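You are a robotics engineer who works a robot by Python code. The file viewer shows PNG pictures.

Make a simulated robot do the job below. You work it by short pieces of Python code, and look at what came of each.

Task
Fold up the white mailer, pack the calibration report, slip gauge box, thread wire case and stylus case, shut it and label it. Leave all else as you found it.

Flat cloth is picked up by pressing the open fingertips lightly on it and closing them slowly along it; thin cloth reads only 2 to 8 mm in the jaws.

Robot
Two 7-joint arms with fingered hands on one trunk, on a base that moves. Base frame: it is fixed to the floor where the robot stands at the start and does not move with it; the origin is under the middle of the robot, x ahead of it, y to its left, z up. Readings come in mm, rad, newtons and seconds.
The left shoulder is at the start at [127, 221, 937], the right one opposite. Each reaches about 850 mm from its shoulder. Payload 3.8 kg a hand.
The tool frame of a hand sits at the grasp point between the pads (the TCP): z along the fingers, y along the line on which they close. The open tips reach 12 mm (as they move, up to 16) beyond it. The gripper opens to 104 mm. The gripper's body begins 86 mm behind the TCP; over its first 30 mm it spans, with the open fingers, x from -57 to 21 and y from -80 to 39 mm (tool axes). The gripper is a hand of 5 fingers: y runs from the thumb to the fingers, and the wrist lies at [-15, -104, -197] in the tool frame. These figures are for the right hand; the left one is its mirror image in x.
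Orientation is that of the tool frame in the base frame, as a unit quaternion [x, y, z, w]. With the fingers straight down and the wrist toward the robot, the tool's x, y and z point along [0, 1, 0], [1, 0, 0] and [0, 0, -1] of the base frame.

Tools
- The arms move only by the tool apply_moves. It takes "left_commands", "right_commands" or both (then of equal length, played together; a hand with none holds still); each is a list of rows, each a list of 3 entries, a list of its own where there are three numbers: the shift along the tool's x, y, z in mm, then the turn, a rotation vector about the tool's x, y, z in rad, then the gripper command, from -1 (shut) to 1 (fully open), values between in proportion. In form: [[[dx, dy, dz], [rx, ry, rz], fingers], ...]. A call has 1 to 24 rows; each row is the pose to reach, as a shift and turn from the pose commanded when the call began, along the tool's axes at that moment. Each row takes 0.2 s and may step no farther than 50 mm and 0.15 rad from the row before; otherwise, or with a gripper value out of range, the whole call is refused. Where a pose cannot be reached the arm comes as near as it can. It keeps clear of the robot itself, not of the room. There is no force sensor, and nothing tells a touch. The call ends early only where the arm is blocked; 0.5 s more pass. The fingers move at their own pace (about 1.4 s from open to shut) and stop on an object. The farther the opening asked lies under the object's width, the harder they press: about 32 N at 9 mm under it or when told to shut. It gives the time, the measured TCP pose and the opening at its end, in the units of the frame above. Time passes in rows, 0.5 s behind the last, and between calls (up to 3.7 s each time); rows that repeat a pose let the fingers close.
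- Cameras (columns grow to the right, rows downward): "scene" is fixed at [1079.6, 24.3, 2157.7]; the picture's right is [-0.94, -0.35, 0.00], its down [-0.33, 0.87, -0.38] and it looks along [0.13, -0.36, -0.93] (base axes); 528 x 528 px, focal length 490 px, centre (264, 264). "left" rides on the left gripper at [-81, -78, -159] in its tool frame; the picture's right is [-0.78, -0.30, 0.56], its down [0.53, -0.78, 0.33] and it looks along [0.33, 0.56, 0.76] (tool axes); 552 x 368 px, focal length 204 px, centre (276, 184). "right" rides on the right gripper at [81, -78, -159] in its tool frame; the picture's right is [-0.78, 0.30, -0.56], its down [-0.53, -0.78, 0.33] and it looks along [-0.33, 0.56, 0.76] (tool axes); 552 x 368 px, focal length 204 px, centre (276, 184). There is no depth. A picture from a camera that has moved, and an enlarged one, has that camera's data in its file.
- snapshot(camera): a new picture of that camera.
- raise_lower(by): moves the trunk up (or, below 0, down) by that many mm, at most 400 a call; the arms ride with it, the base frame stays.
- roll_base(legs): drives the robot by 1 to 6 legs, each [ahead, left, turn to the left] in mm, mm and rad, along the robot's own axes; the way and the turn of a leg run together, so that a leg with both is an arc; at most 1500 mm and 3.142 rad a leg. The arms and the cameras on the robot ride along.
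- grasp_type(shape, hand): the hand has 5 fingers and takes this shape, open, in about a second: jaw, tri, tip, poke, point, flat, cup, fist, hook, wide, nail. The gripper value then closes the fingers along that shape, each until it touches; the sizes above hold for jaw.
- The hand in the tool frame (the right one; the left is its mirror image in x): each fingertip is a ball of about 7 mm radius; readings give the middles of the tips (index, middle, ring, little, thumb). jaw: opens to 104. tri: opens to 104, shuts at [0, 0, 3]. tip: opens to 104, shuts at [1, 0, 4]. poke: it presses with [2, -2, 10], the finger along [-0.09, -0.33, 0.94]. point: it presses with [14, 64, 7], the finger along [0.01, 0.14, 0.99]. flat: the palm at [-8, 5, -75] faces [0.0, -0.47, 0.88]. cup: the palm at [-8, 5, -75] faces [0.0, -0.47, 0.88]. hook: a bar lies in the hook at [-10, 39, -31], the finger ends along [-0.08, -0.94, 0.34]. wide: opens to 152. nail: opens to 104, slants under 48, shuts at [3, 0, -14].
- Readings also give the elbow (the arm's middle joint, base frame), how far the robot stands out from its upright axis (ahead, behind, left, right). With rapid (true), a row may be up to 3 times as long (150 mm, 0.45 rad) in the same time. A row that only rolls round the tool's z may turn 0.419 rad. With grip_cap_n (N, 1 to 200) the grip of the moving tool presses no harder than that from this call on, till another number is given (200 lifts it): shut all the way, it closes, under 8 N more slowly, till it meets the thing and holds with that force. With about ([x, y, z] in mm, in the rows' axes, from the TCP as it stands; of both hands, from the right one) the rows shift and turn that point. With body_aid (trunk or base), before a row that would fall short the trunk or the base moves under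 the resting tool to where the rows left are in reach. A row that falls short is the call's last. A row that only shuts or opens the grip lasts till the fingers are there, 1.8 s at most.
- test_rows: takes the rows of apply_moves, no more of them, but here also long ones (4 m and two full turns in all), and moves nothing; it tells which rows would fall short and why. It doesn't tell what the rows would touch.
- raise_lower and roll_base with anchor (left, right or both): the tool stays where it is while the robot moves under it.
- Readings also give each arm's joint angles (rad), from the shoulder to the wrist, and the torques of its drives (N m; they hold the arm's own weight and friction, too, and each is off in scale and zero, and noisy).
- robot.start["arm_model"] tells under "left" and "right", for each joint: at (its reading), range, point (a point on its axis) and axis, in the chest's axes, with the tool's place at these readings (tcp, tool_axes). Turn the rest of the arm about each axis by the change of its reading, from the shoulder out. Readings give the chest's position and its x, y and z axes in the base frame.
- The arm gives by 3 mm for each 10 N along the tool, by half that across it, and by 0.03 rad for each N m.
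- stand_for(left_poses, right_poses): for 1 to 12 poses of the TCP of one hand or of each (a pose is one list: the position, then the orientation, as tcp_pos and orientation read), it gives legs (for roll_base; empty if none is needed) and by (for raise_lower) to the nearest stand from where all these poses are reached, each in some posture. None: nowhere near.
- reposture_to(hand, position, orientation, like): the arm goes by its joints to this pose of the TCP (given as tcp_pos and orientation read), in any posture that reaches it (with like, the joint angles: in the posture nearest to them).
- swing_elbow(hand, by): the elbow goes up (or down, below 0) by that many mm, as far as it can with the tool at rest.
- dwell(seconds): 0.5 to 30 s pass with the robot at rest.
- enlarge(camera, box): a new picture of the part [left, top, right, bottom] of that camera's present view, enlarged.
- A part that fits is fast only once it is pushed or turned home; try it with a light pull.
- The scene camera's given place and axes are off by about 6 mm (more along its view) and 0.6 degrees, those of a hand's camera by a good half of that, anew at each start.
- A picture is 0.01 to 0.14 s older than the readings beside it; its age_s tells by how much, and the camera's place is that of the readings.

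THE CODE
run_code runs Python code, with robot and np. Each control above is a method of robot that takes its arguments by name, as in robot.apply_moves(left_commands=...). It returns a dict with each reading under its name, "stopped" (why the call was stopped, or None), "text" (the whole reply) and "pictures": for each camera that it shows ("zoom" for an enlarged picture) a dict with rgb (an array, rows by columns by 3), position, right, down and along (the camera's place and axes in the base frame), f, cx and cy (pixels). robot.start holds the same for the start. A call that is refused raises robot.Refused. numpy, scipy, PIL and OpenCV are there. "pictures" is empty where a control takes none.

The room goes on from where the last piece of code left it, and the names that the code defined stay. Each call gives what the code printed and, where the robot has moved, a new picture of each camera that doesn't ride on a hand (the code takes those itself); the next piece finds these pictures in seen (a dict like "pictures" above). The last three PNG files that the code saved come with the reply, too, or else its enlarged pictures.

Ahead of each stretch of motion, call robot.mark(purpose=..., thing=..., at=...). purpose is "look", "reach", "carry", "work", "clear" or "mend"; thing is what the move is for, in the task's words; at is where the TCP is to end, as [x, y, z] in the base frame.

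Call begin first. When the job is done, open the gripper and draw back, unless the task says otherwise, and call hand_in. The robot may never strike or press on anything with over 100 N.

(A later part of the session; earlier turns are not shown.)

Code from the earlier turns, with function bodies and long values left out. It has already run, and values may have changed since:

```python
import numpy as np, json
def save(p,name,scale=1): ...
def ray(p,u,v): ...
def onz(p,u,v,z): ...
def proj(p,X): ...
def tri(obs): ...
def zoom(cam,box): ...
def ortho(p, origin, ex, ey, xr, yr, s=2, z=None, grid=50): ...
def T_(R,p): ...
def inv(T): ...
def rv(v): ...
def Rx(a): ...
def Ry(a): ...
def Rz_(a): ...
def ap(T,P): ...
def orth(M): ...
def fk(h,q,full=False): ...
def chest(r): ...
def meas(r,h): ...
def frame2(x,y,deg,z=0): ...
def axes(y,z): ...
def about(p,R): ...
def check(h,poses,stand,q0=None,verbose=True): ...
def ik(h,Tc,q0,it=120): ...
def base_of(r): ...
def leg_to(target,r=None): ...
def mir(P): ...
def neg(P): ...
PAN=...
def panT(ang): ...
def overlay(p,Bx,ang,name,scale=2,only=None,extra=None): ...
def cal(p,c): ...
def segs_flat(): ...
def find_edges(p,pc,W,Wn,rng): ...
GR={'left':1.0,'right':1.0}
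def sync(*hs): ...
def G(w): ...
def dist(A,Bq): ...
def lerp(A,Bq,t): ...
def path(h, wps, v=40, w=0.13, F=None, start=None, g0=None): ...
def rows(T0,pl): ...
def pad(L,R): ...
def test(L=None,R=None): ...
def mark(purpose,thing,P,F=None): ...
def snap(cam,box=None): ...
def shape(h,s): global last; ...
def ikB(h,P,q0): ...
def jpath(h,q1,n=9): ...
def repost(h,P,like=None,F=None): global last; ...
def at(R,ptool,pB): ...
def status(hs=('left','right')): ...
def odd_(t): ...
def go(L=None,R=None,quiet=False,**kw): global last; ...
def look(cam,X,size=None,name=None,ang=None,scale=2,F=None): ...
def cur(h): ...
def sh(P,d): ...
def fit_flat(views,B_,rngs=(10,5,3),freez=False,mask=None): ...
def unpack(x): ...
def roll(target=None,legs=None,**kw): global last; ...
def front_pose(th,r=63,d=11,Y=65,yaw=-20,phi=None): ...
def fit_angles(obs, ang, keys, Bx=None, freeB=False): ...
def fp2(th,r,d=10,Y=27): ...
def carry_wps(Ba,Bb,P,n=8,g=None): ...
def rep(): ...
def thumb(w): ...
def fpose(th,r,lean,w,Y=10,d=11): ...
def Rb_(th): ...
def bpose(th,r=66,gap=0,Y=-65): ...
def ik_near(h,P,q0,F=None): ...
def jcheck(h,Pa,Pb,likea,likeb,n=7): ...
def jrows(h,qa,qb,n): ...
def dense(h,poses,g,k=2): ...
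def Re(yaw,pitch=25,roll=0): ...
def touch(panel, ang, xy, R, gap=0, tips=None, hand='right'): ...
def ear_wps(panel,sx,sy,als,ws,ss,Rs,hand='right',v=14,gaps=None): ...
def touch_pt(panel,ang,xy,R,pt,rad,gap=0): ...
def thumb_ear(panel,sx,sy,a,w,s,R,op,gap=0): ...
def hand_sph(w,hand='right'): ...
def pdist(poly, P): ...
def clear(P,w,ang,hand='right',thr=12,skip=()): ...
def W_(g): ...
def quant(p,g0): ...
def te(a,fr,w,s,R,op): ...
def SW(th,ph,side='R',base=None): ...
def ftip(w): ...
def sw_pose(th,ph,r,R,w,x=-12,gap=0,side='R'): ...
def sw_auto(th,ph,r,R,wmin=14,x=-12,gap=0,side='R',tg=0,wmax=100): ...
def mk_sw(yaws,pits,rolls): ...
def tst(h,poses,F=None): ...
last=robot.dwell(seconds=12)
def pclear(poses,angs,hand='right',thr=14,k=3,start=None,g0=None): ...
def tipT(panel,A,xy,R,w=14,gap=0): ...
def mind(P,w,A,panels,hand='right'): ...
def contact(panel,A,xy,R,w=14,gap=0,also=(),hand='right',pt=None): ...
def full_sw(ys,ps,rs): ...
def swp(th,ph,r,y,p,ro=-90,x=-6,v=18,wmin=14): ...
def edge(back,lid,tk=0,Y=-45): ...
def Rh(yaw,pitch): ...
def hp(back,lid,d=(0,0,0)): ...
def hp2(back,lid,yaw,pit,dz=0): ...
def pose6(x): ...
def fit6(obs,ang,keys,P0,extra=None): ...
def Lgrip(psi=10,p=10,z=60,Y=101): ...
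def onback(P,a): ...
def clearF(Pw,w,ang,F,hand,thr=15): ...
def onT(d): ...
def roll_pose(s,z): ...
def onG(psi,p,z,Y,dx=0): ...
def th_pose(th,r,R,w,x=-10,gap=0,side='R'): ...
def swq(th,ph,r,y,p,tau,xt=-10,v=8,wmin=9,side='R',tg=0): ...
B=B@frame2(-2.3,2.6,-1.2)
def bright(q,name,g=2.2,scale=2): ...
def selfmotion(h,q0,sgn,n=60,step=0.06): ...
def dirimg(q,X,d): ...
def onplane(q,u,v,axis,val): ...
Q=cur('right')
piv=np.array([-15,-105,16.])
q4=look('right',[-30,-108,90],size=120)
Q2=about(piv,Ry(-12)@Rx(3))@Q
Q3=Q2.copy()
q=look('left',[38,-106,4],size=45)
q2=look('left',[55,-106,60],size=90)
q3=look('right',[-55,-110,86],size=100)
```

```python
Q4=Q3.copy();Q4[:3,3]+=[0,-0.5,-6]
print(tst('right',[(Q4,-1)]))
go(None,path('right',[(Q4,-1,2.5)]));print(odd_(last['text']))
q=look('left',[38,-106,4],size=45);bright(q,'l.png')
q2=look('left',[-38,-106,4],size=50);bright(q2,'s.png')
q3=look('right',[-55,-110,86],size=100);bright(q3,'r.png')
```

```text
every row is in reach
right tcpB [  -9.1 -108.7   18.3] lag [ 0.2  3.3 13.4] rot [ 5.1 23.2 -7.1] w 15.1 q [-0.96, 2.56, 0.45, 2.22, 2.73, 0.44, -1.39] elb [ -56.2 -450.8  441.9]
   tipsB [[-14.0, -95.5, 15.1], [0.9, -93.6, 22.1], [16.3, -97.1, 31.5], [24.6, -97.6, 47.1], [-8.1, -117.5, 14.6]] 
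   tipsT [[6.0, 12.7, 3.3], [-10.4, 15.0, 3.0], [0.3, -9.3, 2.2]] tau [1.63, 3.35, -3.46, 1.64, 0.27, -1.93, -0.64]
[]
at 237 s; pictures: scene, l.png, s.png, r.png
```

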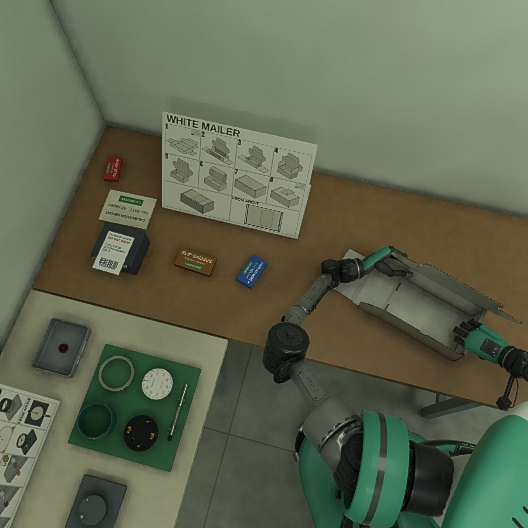

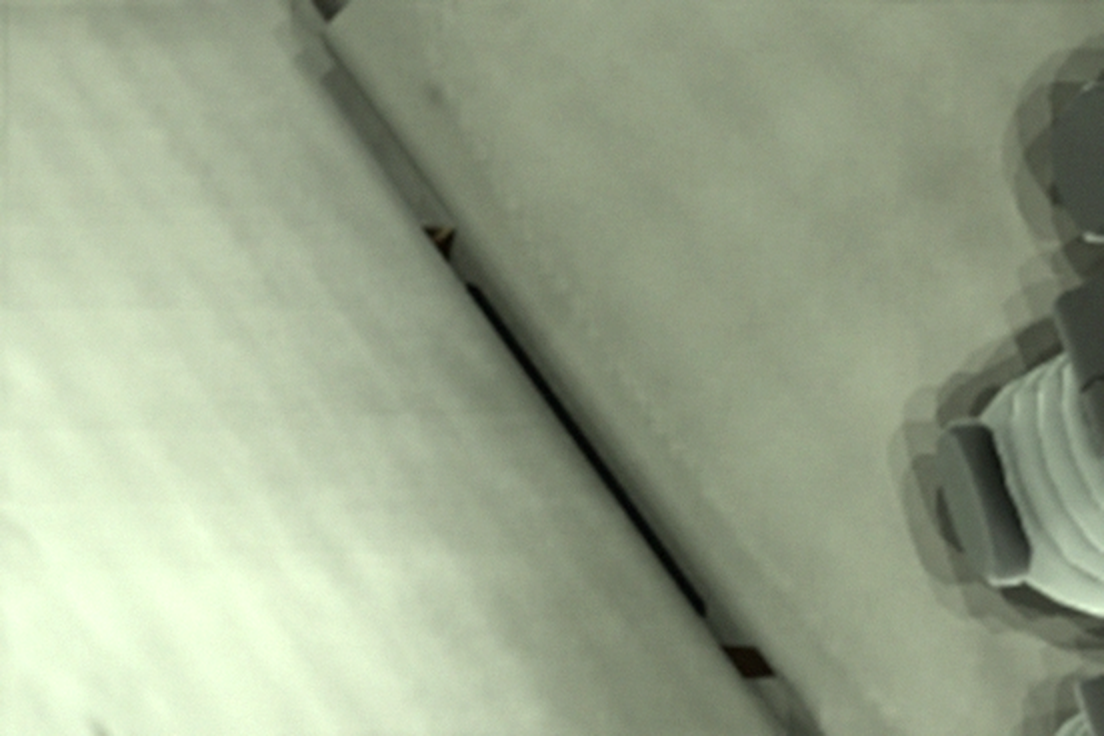

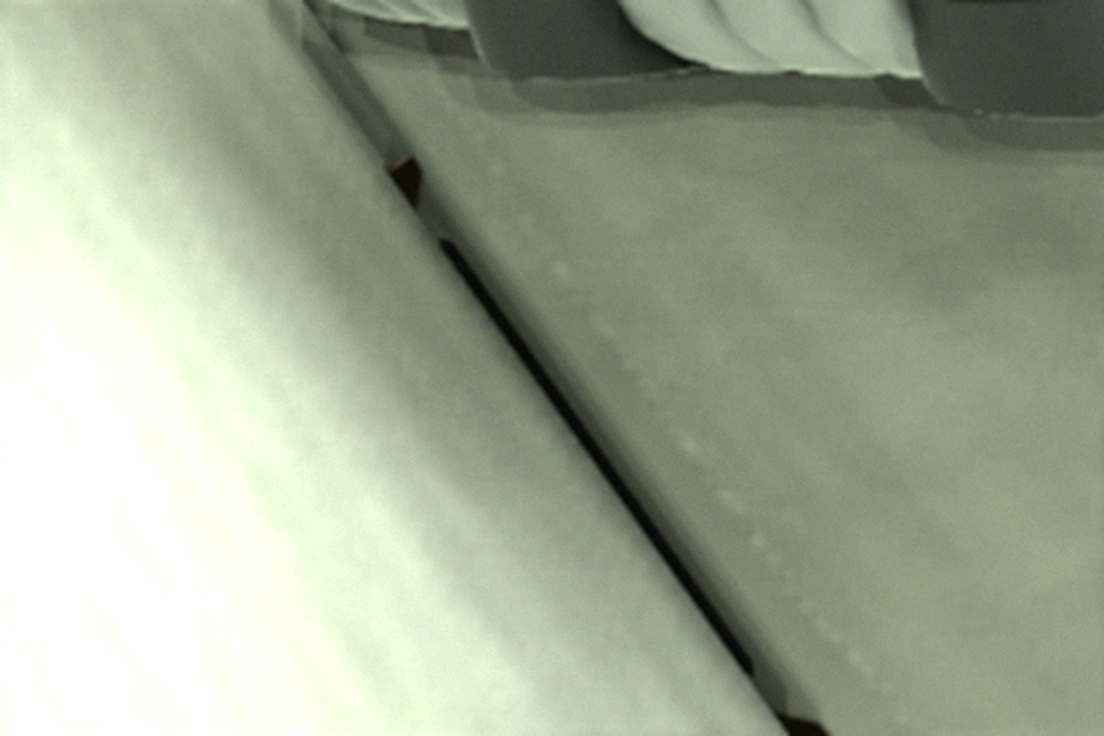

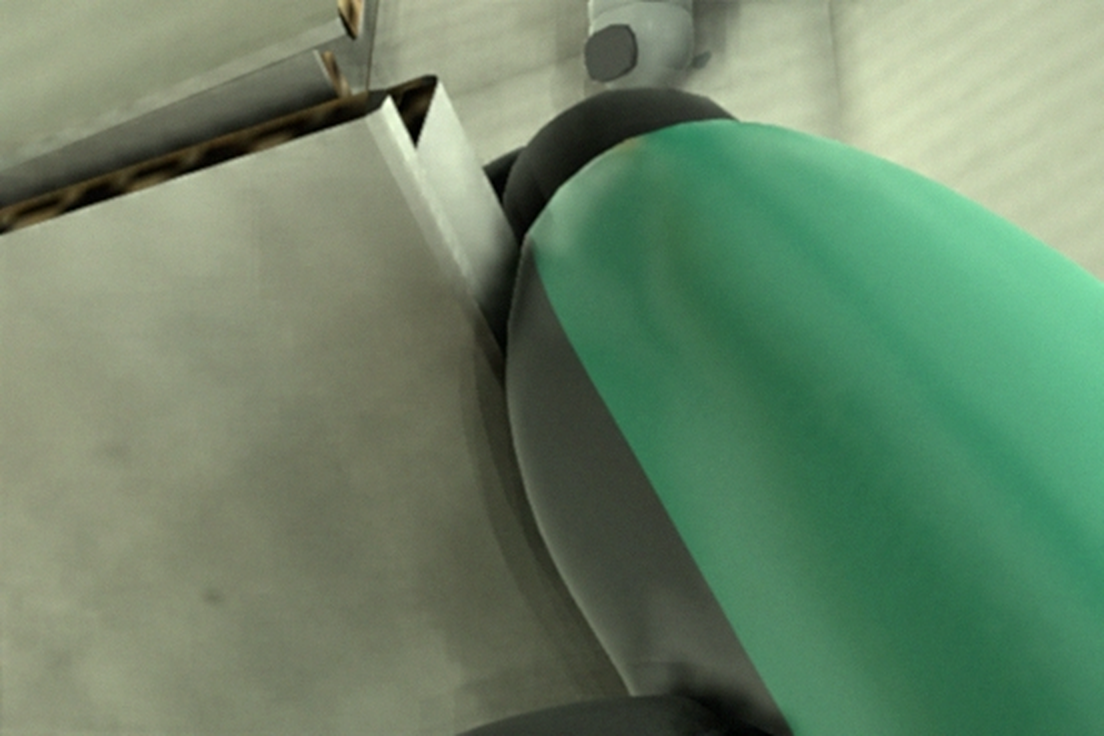

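```python
Q5=Q4.copy();Q5[:3,3]+=[0,1.5,5]
def Lh(p=12,yaw=0): return Rz_(yaw)@axes([1,0,0],[0,-np.cos(np.radians(p)),-np.sin(np.radians(p))])
PL=cur('left');print(PL[:3,3])
wl=[(PL,G(22),10),(T_(Lh(12,-3),[72,130,58]),G(30),14),(T_(Lh(12,-3),[66,160,58]),G(34),14),(T_(Lh(12,-2),[38,163,58]),G(40),10),(T_(Lh(12,0),[28,200,60]),G(40),20),(T_(Lh(12,0),[-8,208,60]),G(60),25)]
ANG=dict(SW(90,180),back=88,front=88,lid=23,earFL=-6,earBL=0)
pclear([(p[0],p[1]) for p in wl],[ANG,ANG,ANG,dict(ANG,earBL=28),dict(ANG,earBL=15),dict(ANG,earBL=15)],hand='left',k=1,g0=-1)
pL=quant(path('left',wl),GR['left']);pR=path('right',[(Q5,-1,3)])
test(pL,pR)
```

```text
[ 74.5 101.2  56.8]
0 1.0 [ 74. 101.  57.] ['back:idx0 6', 'lid:idx0 14', 'earBL:palm 1', 'spL:palm 14', 'inL:palm 9', 'bench:palm 13']
1 1.0 [ 72. 130.  58.] ['back:idx0 13', 'earBL:idx0 9', 'bench:lit0 11']
2 1.0 [ 66. 160.  58.] ['earBL:idx0 5', 'bench:lit0 11']
3 1.0 [ 38. 163.  58.] ['earBL:idx0 3', 'sideL:lit0 7', 'spL:lit0 9', 'inL:lit0 10', 'bench:lit0 11']
4 1.0 [ 28. 200.  60.] ['earBL:idx0 10', 'inL:lit0 9', 'bench:lit0 13']
5 1.0 [ -8. 208.  60.] ['inL:lit0 9', 'bench:lit0 13']
12 rows: every row is in reach
left fingertips at the last pose, as now bent (base frame): [[976.0, -520.0, 916.0], [983.0, -519.0, 898.0], [989.0, -518.0, 884.0], [1004.0, -521.0, 873.0], [983.0, -509.0, 911.0]]
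right fingertips at the last pose, as now bent (base frame): [[684.0, -455.0, 857.0], [684.0, -470.0, 865.0], [678.0, -484.0, 874.0], [676.0, -492.0, 891.0], [663.0, -457.0, 858.0]]
at 237 s; pictures: scene
```

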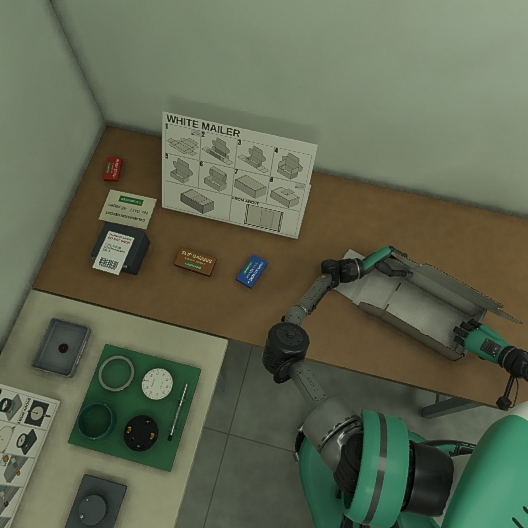

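```python
np.set_printoptions(precision=2,suppress=True)
for P,g in pL: print((inv(B)@P)[:3,3],(inv(B)@P)[:3,2],round(g,2))
for P,g in pR: print((inv(B)@P)[:3,3],(inv(B)@P)[:3,2],round(g,2))
print(PAN if 'PAN' in globals() else None)
```

```text
[ 74.45 101.15  56.78] [ 0.13 -0.97 -0.2 ] -0.7
[ 73.78 109.08  57.11] [ 0.08 -0.98 -0.21] -0.53
[ 72.61 122.88  57.7 ] [-0.01 -0.98 -0.21] -0.46
[ 70.69 136.57  58.  ] [-0.05 -0.98 -0.21] -0.46
[ 67.97 150.15  58.  ] [-0.05 -0.98 -0.21] -0.37
[ 63.29 160.29  58.  ] [-0.05 -0.98 -0.21] -0.37
[ 53.45 161.34  58.  ] [-0.04 -0.98 -0.21] -0.29
[ 43.61 162.4   58.  ] [-0.04 -0.98 -0.21] -0.29
[ 35.78 171.2   58.44] [-0.03 -0.98 -0.21] -0.29
[ 30.63 190.28  59.47] [-0.01 -0.98 -0.21] -0.29
[ 16.15 202.63  60.  ] [ 0.   -0.98 -0.21] -0.1
[ -8. 208.  60.] [ 0.   -0.98 -0.21] 0.15
[  -9.28 -111.29    7.44] [ 0.4   0.17 -0.9 ] -1.0
[  -9.28 -110.54    9.94] [ 0.4   0.17 -0.9 ] -1.0
{'base': (None, None, None, [(72, 113), (-72, 113), (-72, -113), (72, -113)]), 'front': ('base', (-72, 0), (0, 1), [(-72, 110.5), (-153, 110.5), (-153, -110.5), (-72, -110.5)]), 'back': ('base', (72, 0), (0, -1), [(72, 110.5), (153, 110.5), (153, -110.5), (72, -110.5)]), 'lid': ('back', (153, 0), (0, -1), [(153, 102.5), (293, 102.5), (293, -102.5), (153, -102.5)]), 'tuck': ('lid', (292, 0), (0, -1), [(293, 97.5), (350, 97.5), (359, 94.5), (366, 87.5), (369, 78), (369, -78), (366, -87.5), (359, -94.5), (350, -97.5), (293, -97.5)]), 'wingL': ('lid', (0, 101.5), (1, 0), [(156, 102.5), (158, 115), (163, 127), (171, 139), (182, 150.5), (196, 162), (215, 174), (261, 174), (286.5, 102.5)]), 'wingR': ('lid', (0, -101.5), (-1, 0), [(156, -102.5), (158, -115), (163, -127), (171, -139), (182, -150.5), (196, -162), (215, -174), (261, -174), (286.5, -102.5)]), 'earBL': ('back',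 (0, 110), (1, 0), [(75, 110.5), (75, 173.5), (79, 177.5), (135.5, 177.5), (148.5, 152.5), (151.3, 110.5)]), 'earBR': ('back', (0, -110), (-1, 0), [(75, -110.5), (75, -173.5), (79, -177.5), (135.5, -177.5), (148.5, -152.5), (151.3, -110.5)]), 'earFL': ('front', (0, 110), (1, 0), [(-75, 110.5), (-75, 173.5), (-79, 177.5), (-135.5, 177.5), (-148.5, 152.5), (-151.3, 110.5)]), 'earFR': ('front', (0, -110), (-1, 0), [(-75, -110.5), (-75, -173.5), (-79, -177.5), (-135.5, -177.5), (-148.5, -152.5), (-151.3, -110.5)]), 'sideL': ('base', (0, 113), (1, 0), [(73.3, 113), (73.3, 195), (-73.3, 195), (-73.3, 113)]), 'sideR': ('base', (0, -113), (-1, 0), [(73.3, -113), (73.3, -195), (-73.3, -195), (-73.3, -113)]), 'spL': ('sideL', (0, 195), (1, 0), [(69, 195), (69, 201), (-69, 201), (-69, 195)]), 'spR': ('sideR', (0, -195), (-1, 0), [(69, -195), (69, -201), (-69, -201), (-69, -195)]), 'inL': ('spL', (0, 201), (1, 0), [(69, 201), (66.5, 281), (-66.5, 281), (-69, 201)]), 'inR': ('spR', (0, -201), (-1, 0), [(69, -201), (66.5, -281), (-66.5, -281), (-69, -201)])}
at 237 s; pictures: none, as the robot has not moved
```

```python
q0=look('scene',[0,0,30],size=130,name='a.png')
ql=snap('left');bright(ql,'b.png')
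qr=snap('right');bright(qr,'c.png')
```

```text
at 237 s; pictures: a.png, b.png, c.png
```

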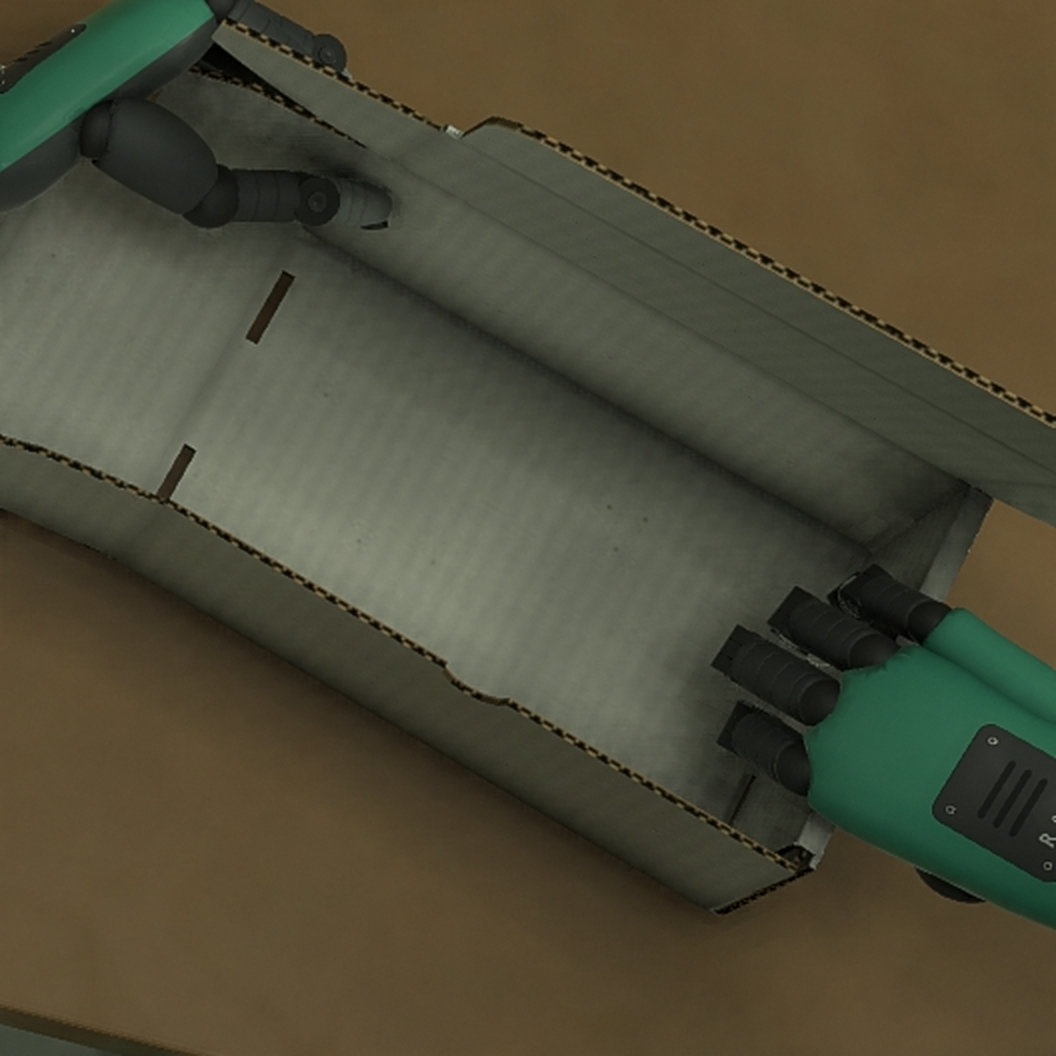

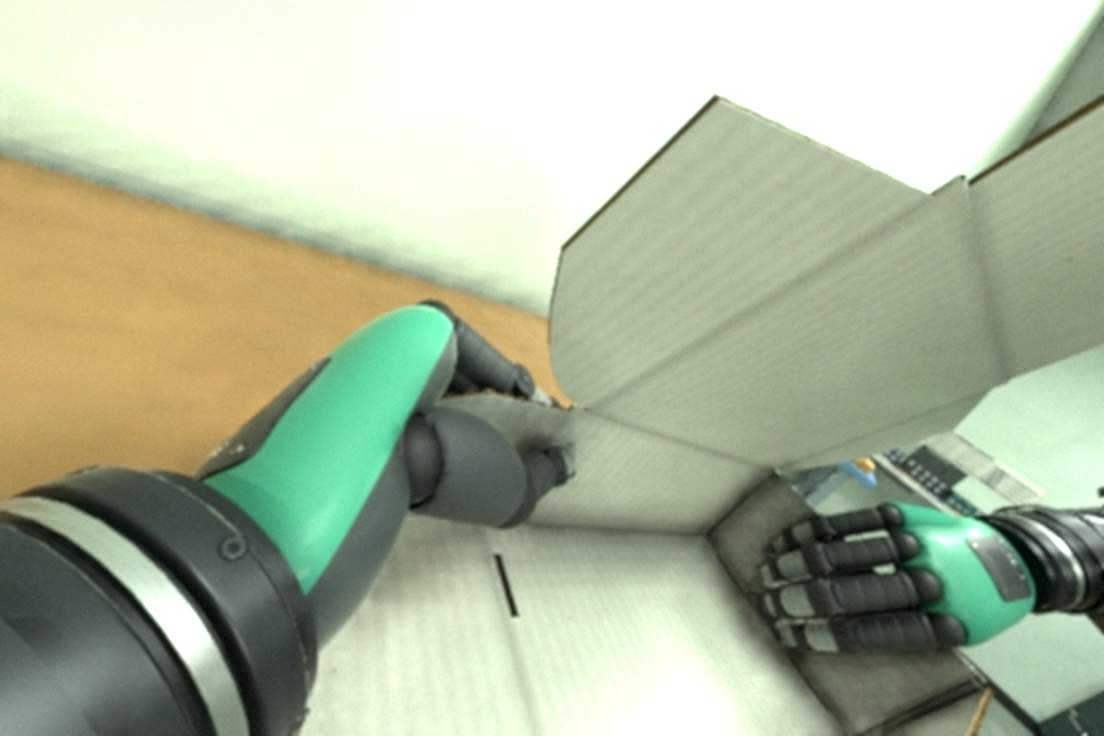

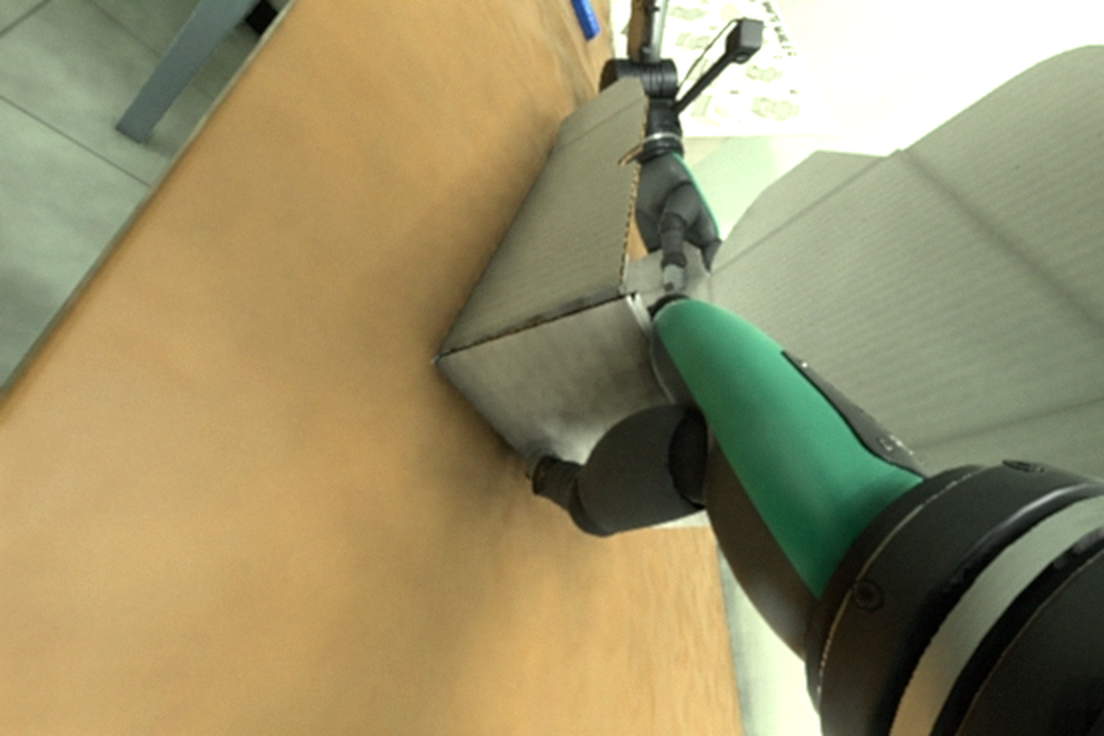

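```python
mark('work','mailer: left ears',inv(B)@pL[-1][0])
go(pL,pR,grip_cap_n=200)
q0=look('scene',[0,60,30],size=170,name='a.png',ang=ANG)
ql=snap('left');bright(ql,'b.png',1.6)
```

```text
left tcpB [ -9.89 207.16  60.9 ] lag [-1.89 -0.84  0.9 ] rot [ 7.07 -2.35 -4.29] w 57.9 q [1.3, 0.97, -1.84, 1.05, 0.2, 1.15, 2.43] elb [-372.1   304.44  268.8 ]
   tipsB [[27.5, 202.7, 66.0], [26.8, 206.1, 49.9], [27.1, 212.7, 32.9], [29.4, 227.4, 21.9], [-48.0, 204.4, 60.6]] 
   tipsT [[-5.8, 37.4, 3.1], [10.6, 36.7, 3.3], [-0.4, -38.1, 2.9]] tau [13.23, 2.78, 6.69, -2.19, 0.84, 0.36, -0.02]
right tcpB [  -9.5 -108.7   18.5] lag [-0.22  1.84  8.56] rot [ 3.57 22.77 -0.12] w 10.5 q [-0.97, 2.56, 0.45, 2.21, 2.72, 0.44, -1.39] elb [ -56.2  -450.82  441.9 ]
   tipsB [[-13.7, -97.2, 15.4], [1.0, -96.3, 23.0], [14.7, -95.9, 30.4], [25.1, -97.8, 48.8], [-8.7, -114.9, 16.0]] 
   tipsT [[5.2, 11.0, 3.2], [-11.3, 12.4, 2.1], [0.2, -6.6, 1.5]] tau [6.18, 2.96, 0.79, 0.45, 0.03, -0.49, -0.4]
at 240 s; pictures: scene, a.png, b.png
```

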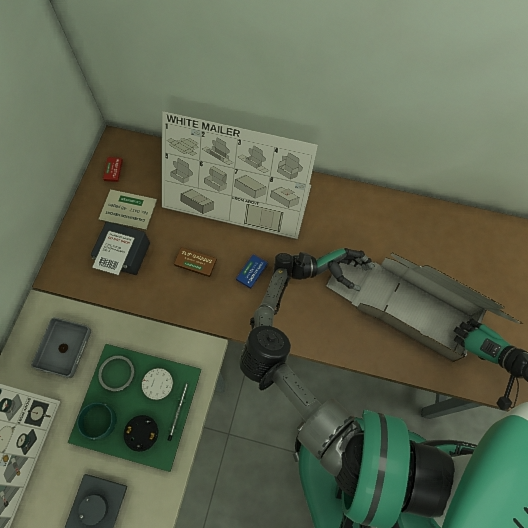

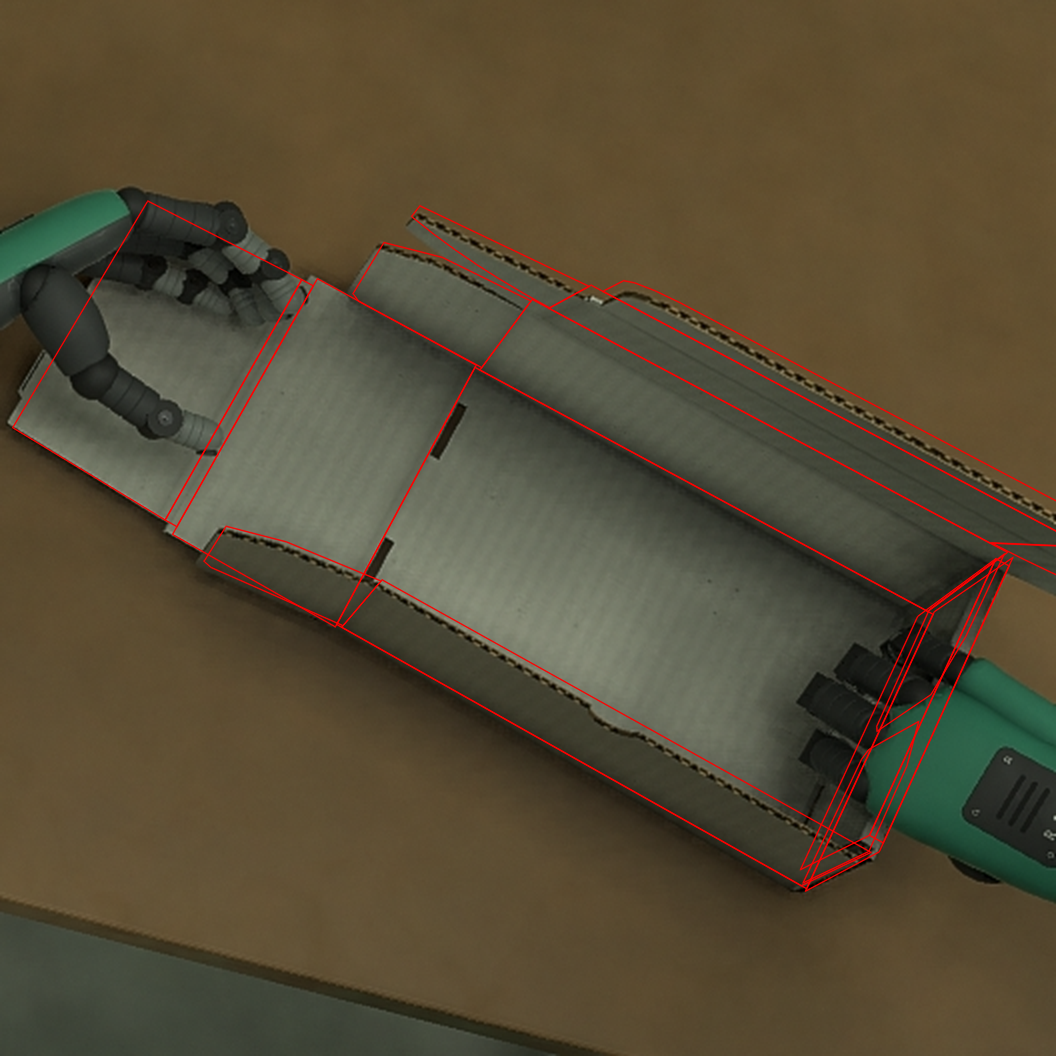

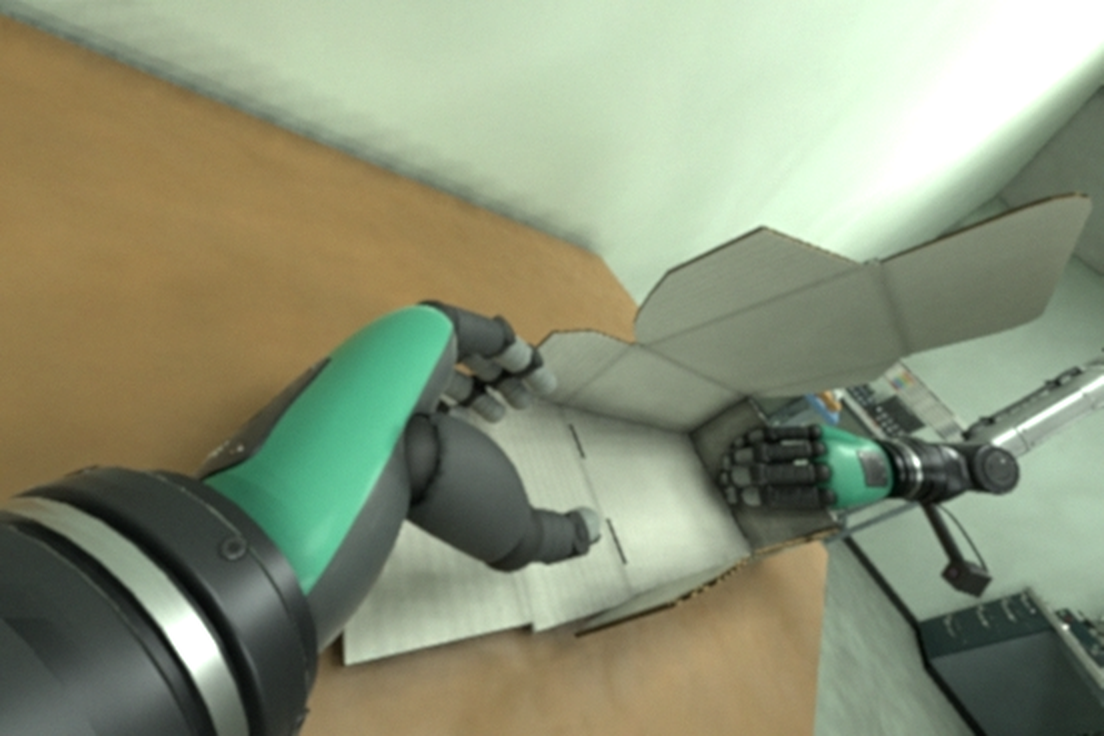

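```python
save(q0,'a.png',2)
q1=look('scene',[0,150,30],size=88,name='b.png')
q2=look('left',[0,130,40],size=220,name='c.png')
```

```text
at 240 s; pictures: a.png, b.png, c.png
```

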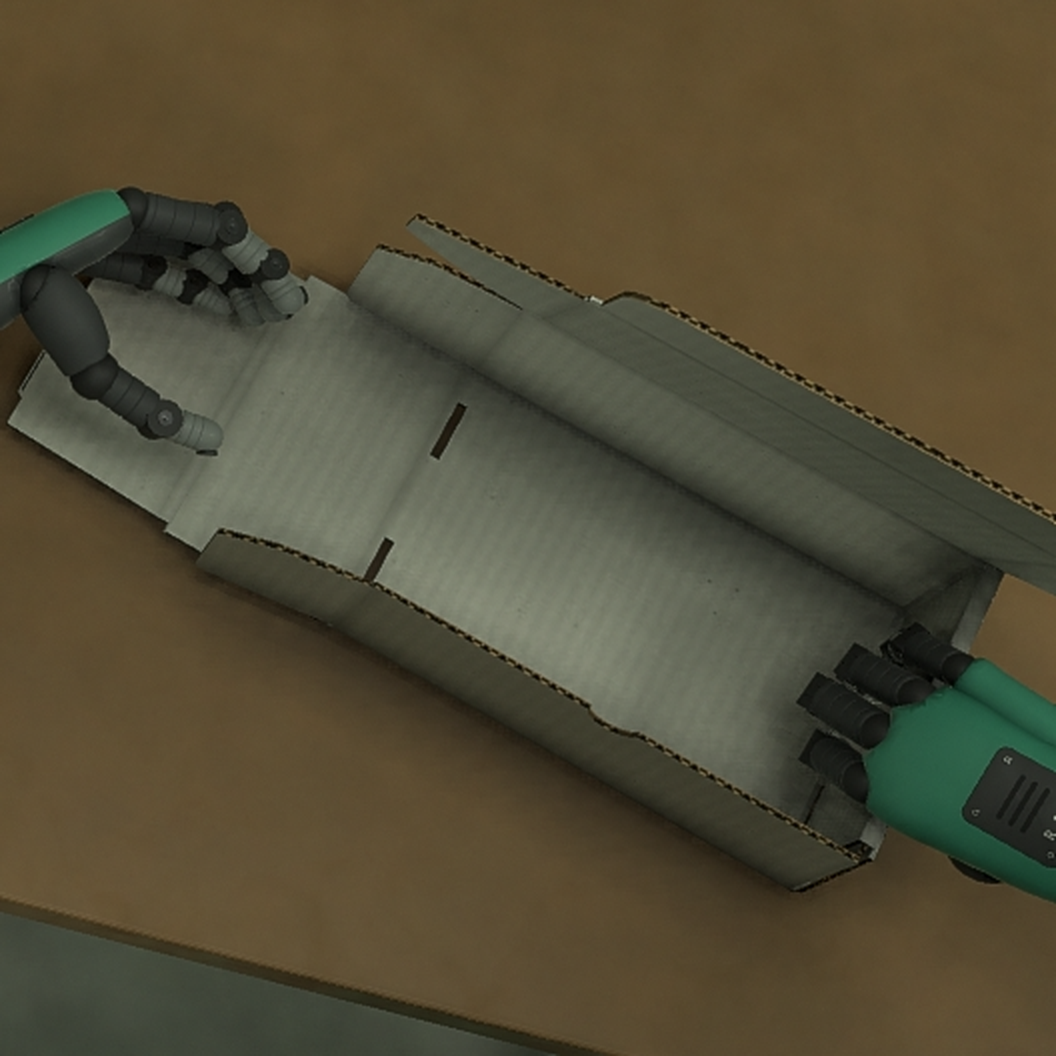

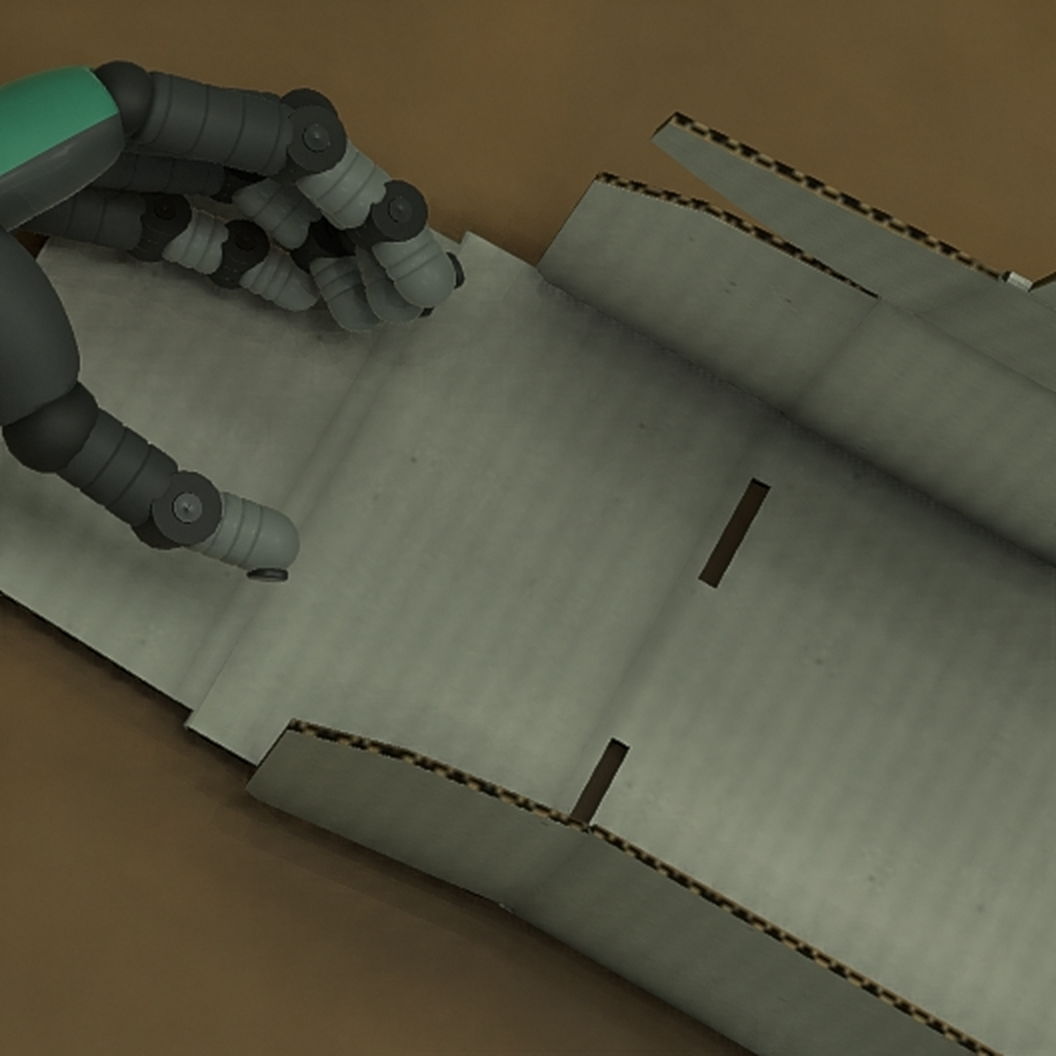

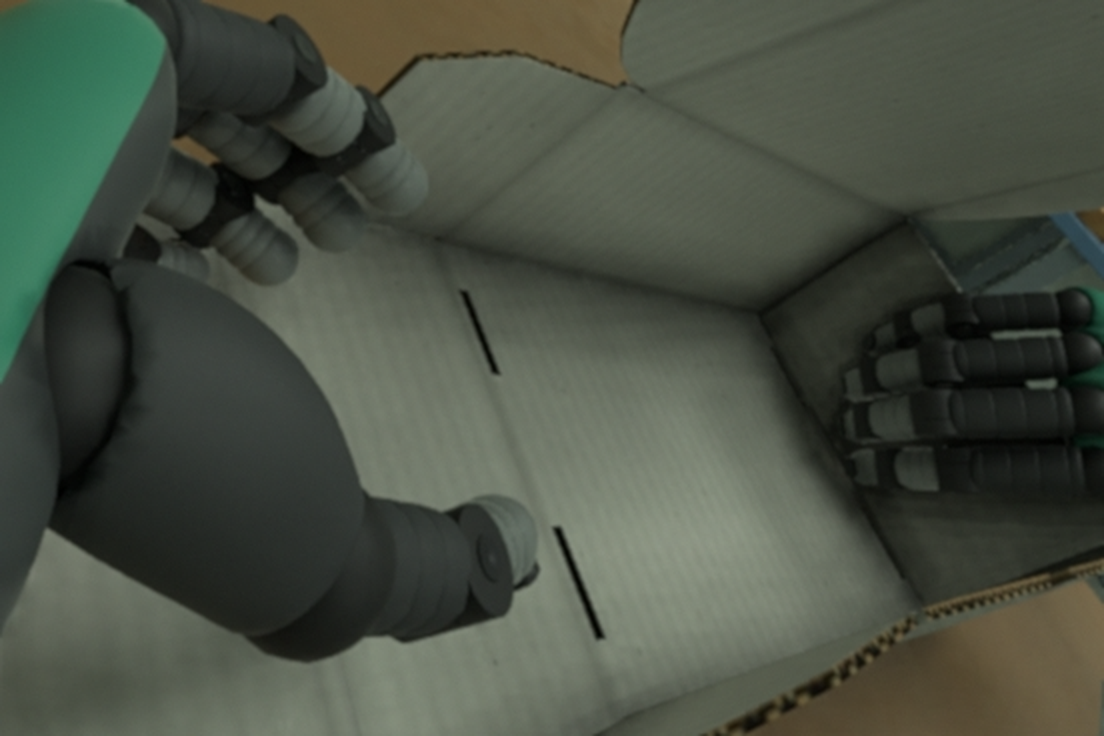

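```python
obs=[(q1,'sideL',(73.3,195),467,232),(q1,'sideL',(-73.3,195),188,724),(q1,'base',(38,107.1),735,533),
(q1,'earBL',(135.5,177.5,-1.5),601,177),(q1,'earBL',(79,177.5),539,266),(q1,'earFL',(-135.5,177.5,-1.5),292,723),(q1,'earFL',(-79,177.5,-3),247,788),
(q2,'base',(38,107.1),480,332),(q2,'base',(-38,107.1),580,583),(q2,'earBL',(135.5,177.5,-1.5),420,57),(q0,'front',(-153,-110.5,-1.5),866,860),(q0,'sideR',(-73.3,-113,-3),797,892)]
a,Bn=fit_angles(obs,ANG,['front','back','earFL','earBL'],freeB=True)
Ts=panT(a)
for k,xy in (('earBL',(135.5,177.5,-3)),('earBL',(79,177.5,-3)),('earFL',(-135.5,177.5,-3)),('earFL',(-79,177.5,-3))): print(k,ap(inv(B)@Bn@Ts[k],xy))
print(last['left_fingertips'])
```

```text
{'front': np.float64(88.0), 'back': np.float64(92.9), 'earFL': np.float64(-5.2), 'earBL': np.float64(-1.0)} [-2.49  1.78 -0.34] res [2.48 2.   1.56 1.09 1.13 0.92 0.94 3.79 4.65 4.02 1.72 3.86]
earBL [ 71.57 178.79  66.43]
earBL [ 74.41 178.77  10.  ]
earFL [-84.75 179.23  65.94]
earFL [-82.76 179.21   9.48]
[[-5.8, 37.4, 3.1], [10.6, 36.7, 3.3], [28.6, 36.9, 0.5], [42.6, 39.1, -11.5], [-0.4, -38.1, 2.9]]
at 240 s; pictures: none, as the robot has not moved
```

```python
B=Bn; ANG.update(front=88,back=91,earFL=-5,earBL=0)
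shape('left','wide'); status(['left'])
```

```text
left wide 149.4 [[-6.0, 82.1, -13.4], [11.6, 82.0, -11.9], [26.9, 81.1, -15.6], [45.6, 74.2, -33.5], [-0.5, -83.0, -13.6]]
left tcpB [ -8.25 205.09  61.3 ] lag [-1.54 -1.09  1.3 ] rot [ 7.21 -3.56 -5.83] w 149.4 q [1.3, 0.97, -1.84, 1.04, 0.2, 1.15, 2.43] elb [-371.38  300.48  268.8 ]
   tipsB [[73.8, 216.9, 70.3], [73.8, 219.2, 52.8], [72.9, 226.1, 38.7], [66.1, 247.6, 24.2], [-91.3, 218.3, 64.4]] 
   tipsT [[-6.0, 82.1, -13.4], [11.6, 82.0, -11.9], [-0.5, -83.0, -13.6]] tau [13.46, 3.04, 6.79, -2.05, 0.87, 0.22, -0.12]
at 241 s; pictures: scene
```

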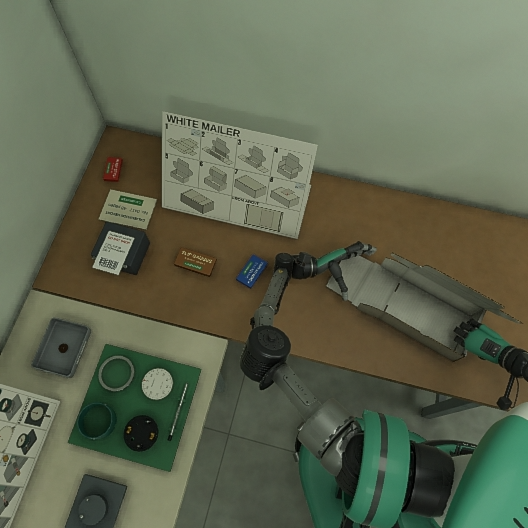

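```python
def Gw(w): return float(np.clip(w/76.-1,-1,1))
def zt(w): return float(np.interp(w,[60,104,128,152],[3,3,-3,-13.5]))
def ep(X,Y,w,yaw=0,z=55,v=25,p=12): return (at(Lh(p,yaw),[0,0,zt(w)],[X,Y,z]),Gw(w),v)
wps=[ep(-16,203,152,10,57),ep(-16,184,152,12,56),ep(4,181,152,12,v=14),ep(4,163,152,0,v=14),ep(0,161,130,0,v=10),ep(0,160,112,0,v=10)]
p=path('left',wps)
for P,g in p:
    Pb=inv(B)@P;w=76*(g+1);print(ap(Pb,[0,-w/2-7,zt(w)]),ap(Pb,[-6,w/2+6,zt(w)]),round(w))
test(p)
print(tst('left',[ep(0,120,62),ep(0,72,62)]))
```

```text
[-96.02 195.99  58.42] [ 67.68 216.7   64.29] 152
[-97.26 169.43  56.12] [ 64.53 201.82  61.99] 152
[-84.91 164.9   55.39] [ 76.74 197.99  61.26] 152
[-78.02 163.56  55.  ] [ 85.21 187.72  60.87] 152
[-78.97 163.11  55.  ] [ 86.   166.32  60.87] 152
[-73.39 161.4   55.  ] [ 73.98 160.15  60.87] 134
[-63. 160.  55.] [ 62.   158.75  60.87] 112
7 rows: every row is in reach
left fingertips at the last pose, as now bent (base frame): [[934.0, -598.0, 915.0], [936.0, -598.0, 898.0], [942.0, -599.0, 883.0], [965.0, -597.0, 869.0], [967.0, -436.0, 909.0]]
every row is in reach
at 241 s; pictures: scene
```

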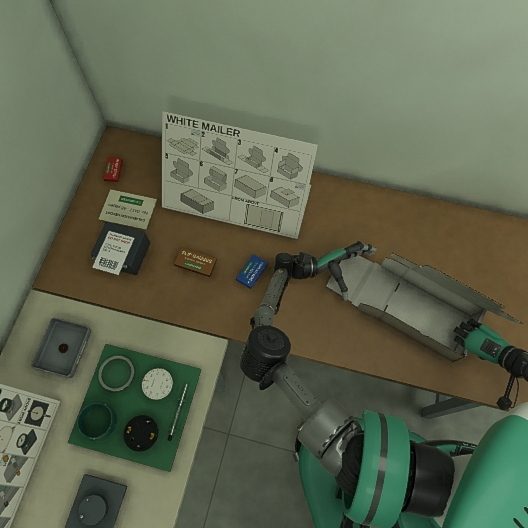

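```python
wps=[ep(-16,203,152,11,57,v=20),ep(-16,184,152,13,56,v=18),ep(7,183,152,13,v=12),ep(7,164,152,0,v=10),ep(2,161,130,0,v=6),ep(1,160,112,0,v=6)]
p=path('left',wps,w=0.1)
mark('work','mailer: left ears',inv(B)@p[-1][0])
go(p)
q0=look('scene',[0,110,30],size=130,name='a.png',ang=ANG)
```

```text
left tcpB [  1.21 162.2   55.7 ] lag [0.21 1.22 0.49] rot [ 4.13 -1.05  0.3 ] w 143.6 q [1.29, 0.97, -1.82, 1.18, 0.2, 1.02, 2.41] elb [-369.16  300.6   268.2 ]
   tipsB [[76.7, 170.8, 63.6], [79.3, 174.2, 47.4], [75.2, 176.5, 30.9], [71.0, 200.1, 18.7], [-73.5, 171.6, 57.6]] 
   tipsT [[-5.8, 75.5, -10.0], [10.7, 78.1, -9.9], [0.1, -74.7, -9.6]] tau [13.21, 2.83, 7.48, -1.38, 0.8, 0.18, -0.12]
at 244 s; pictures: scene, a.png
```

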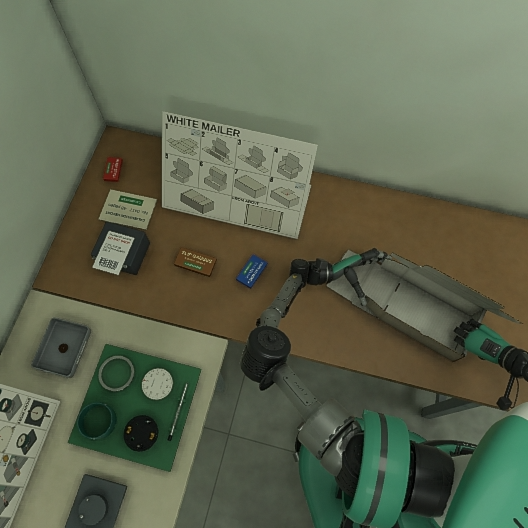

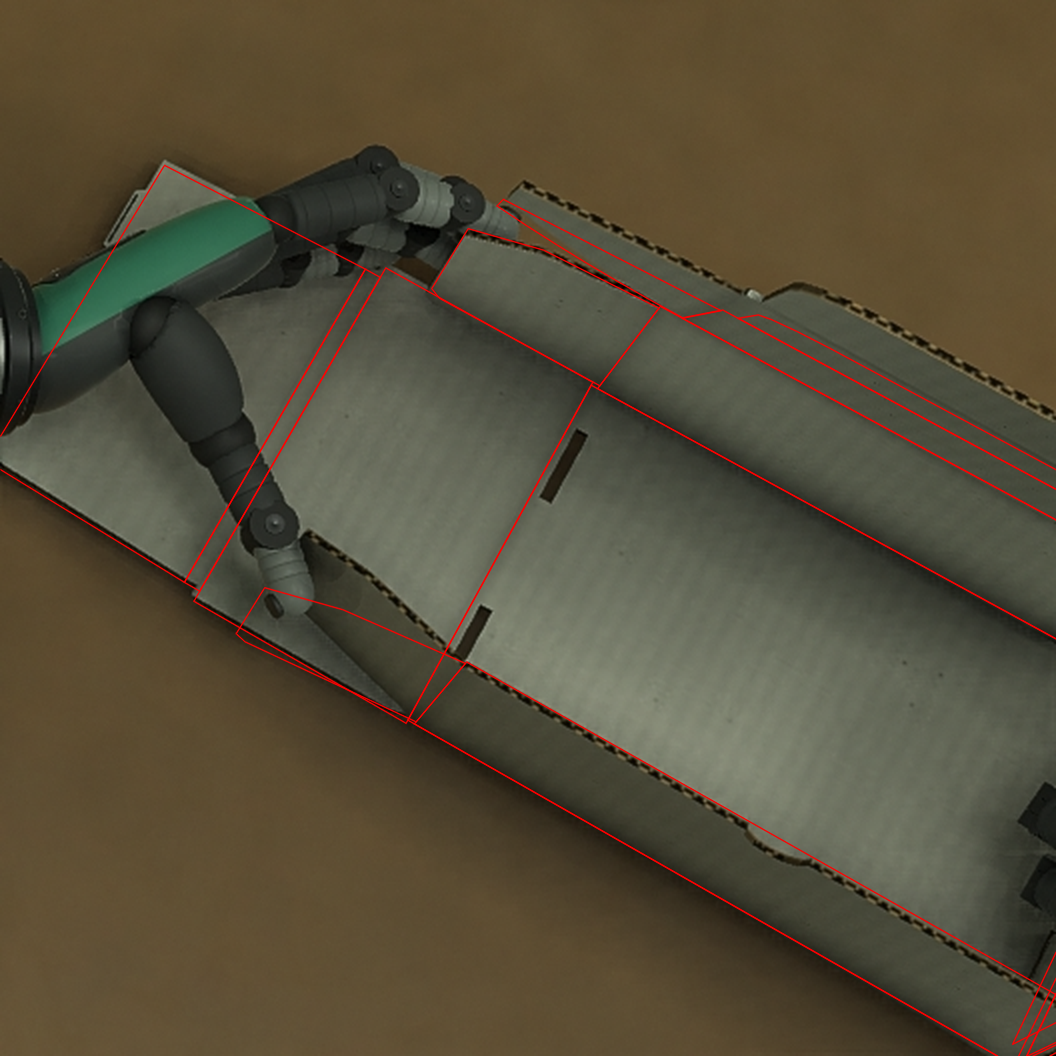

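```python
r=robot.snapshot(camera='left');print(r['text'][:1500])
ql=snap('left');bright(ql,'b.png',1.6)
q0=look('scene',[0,140,30],size=100,name='a.png')
```

```text
taken
at 244 s; pictures: b.png, a.png
```

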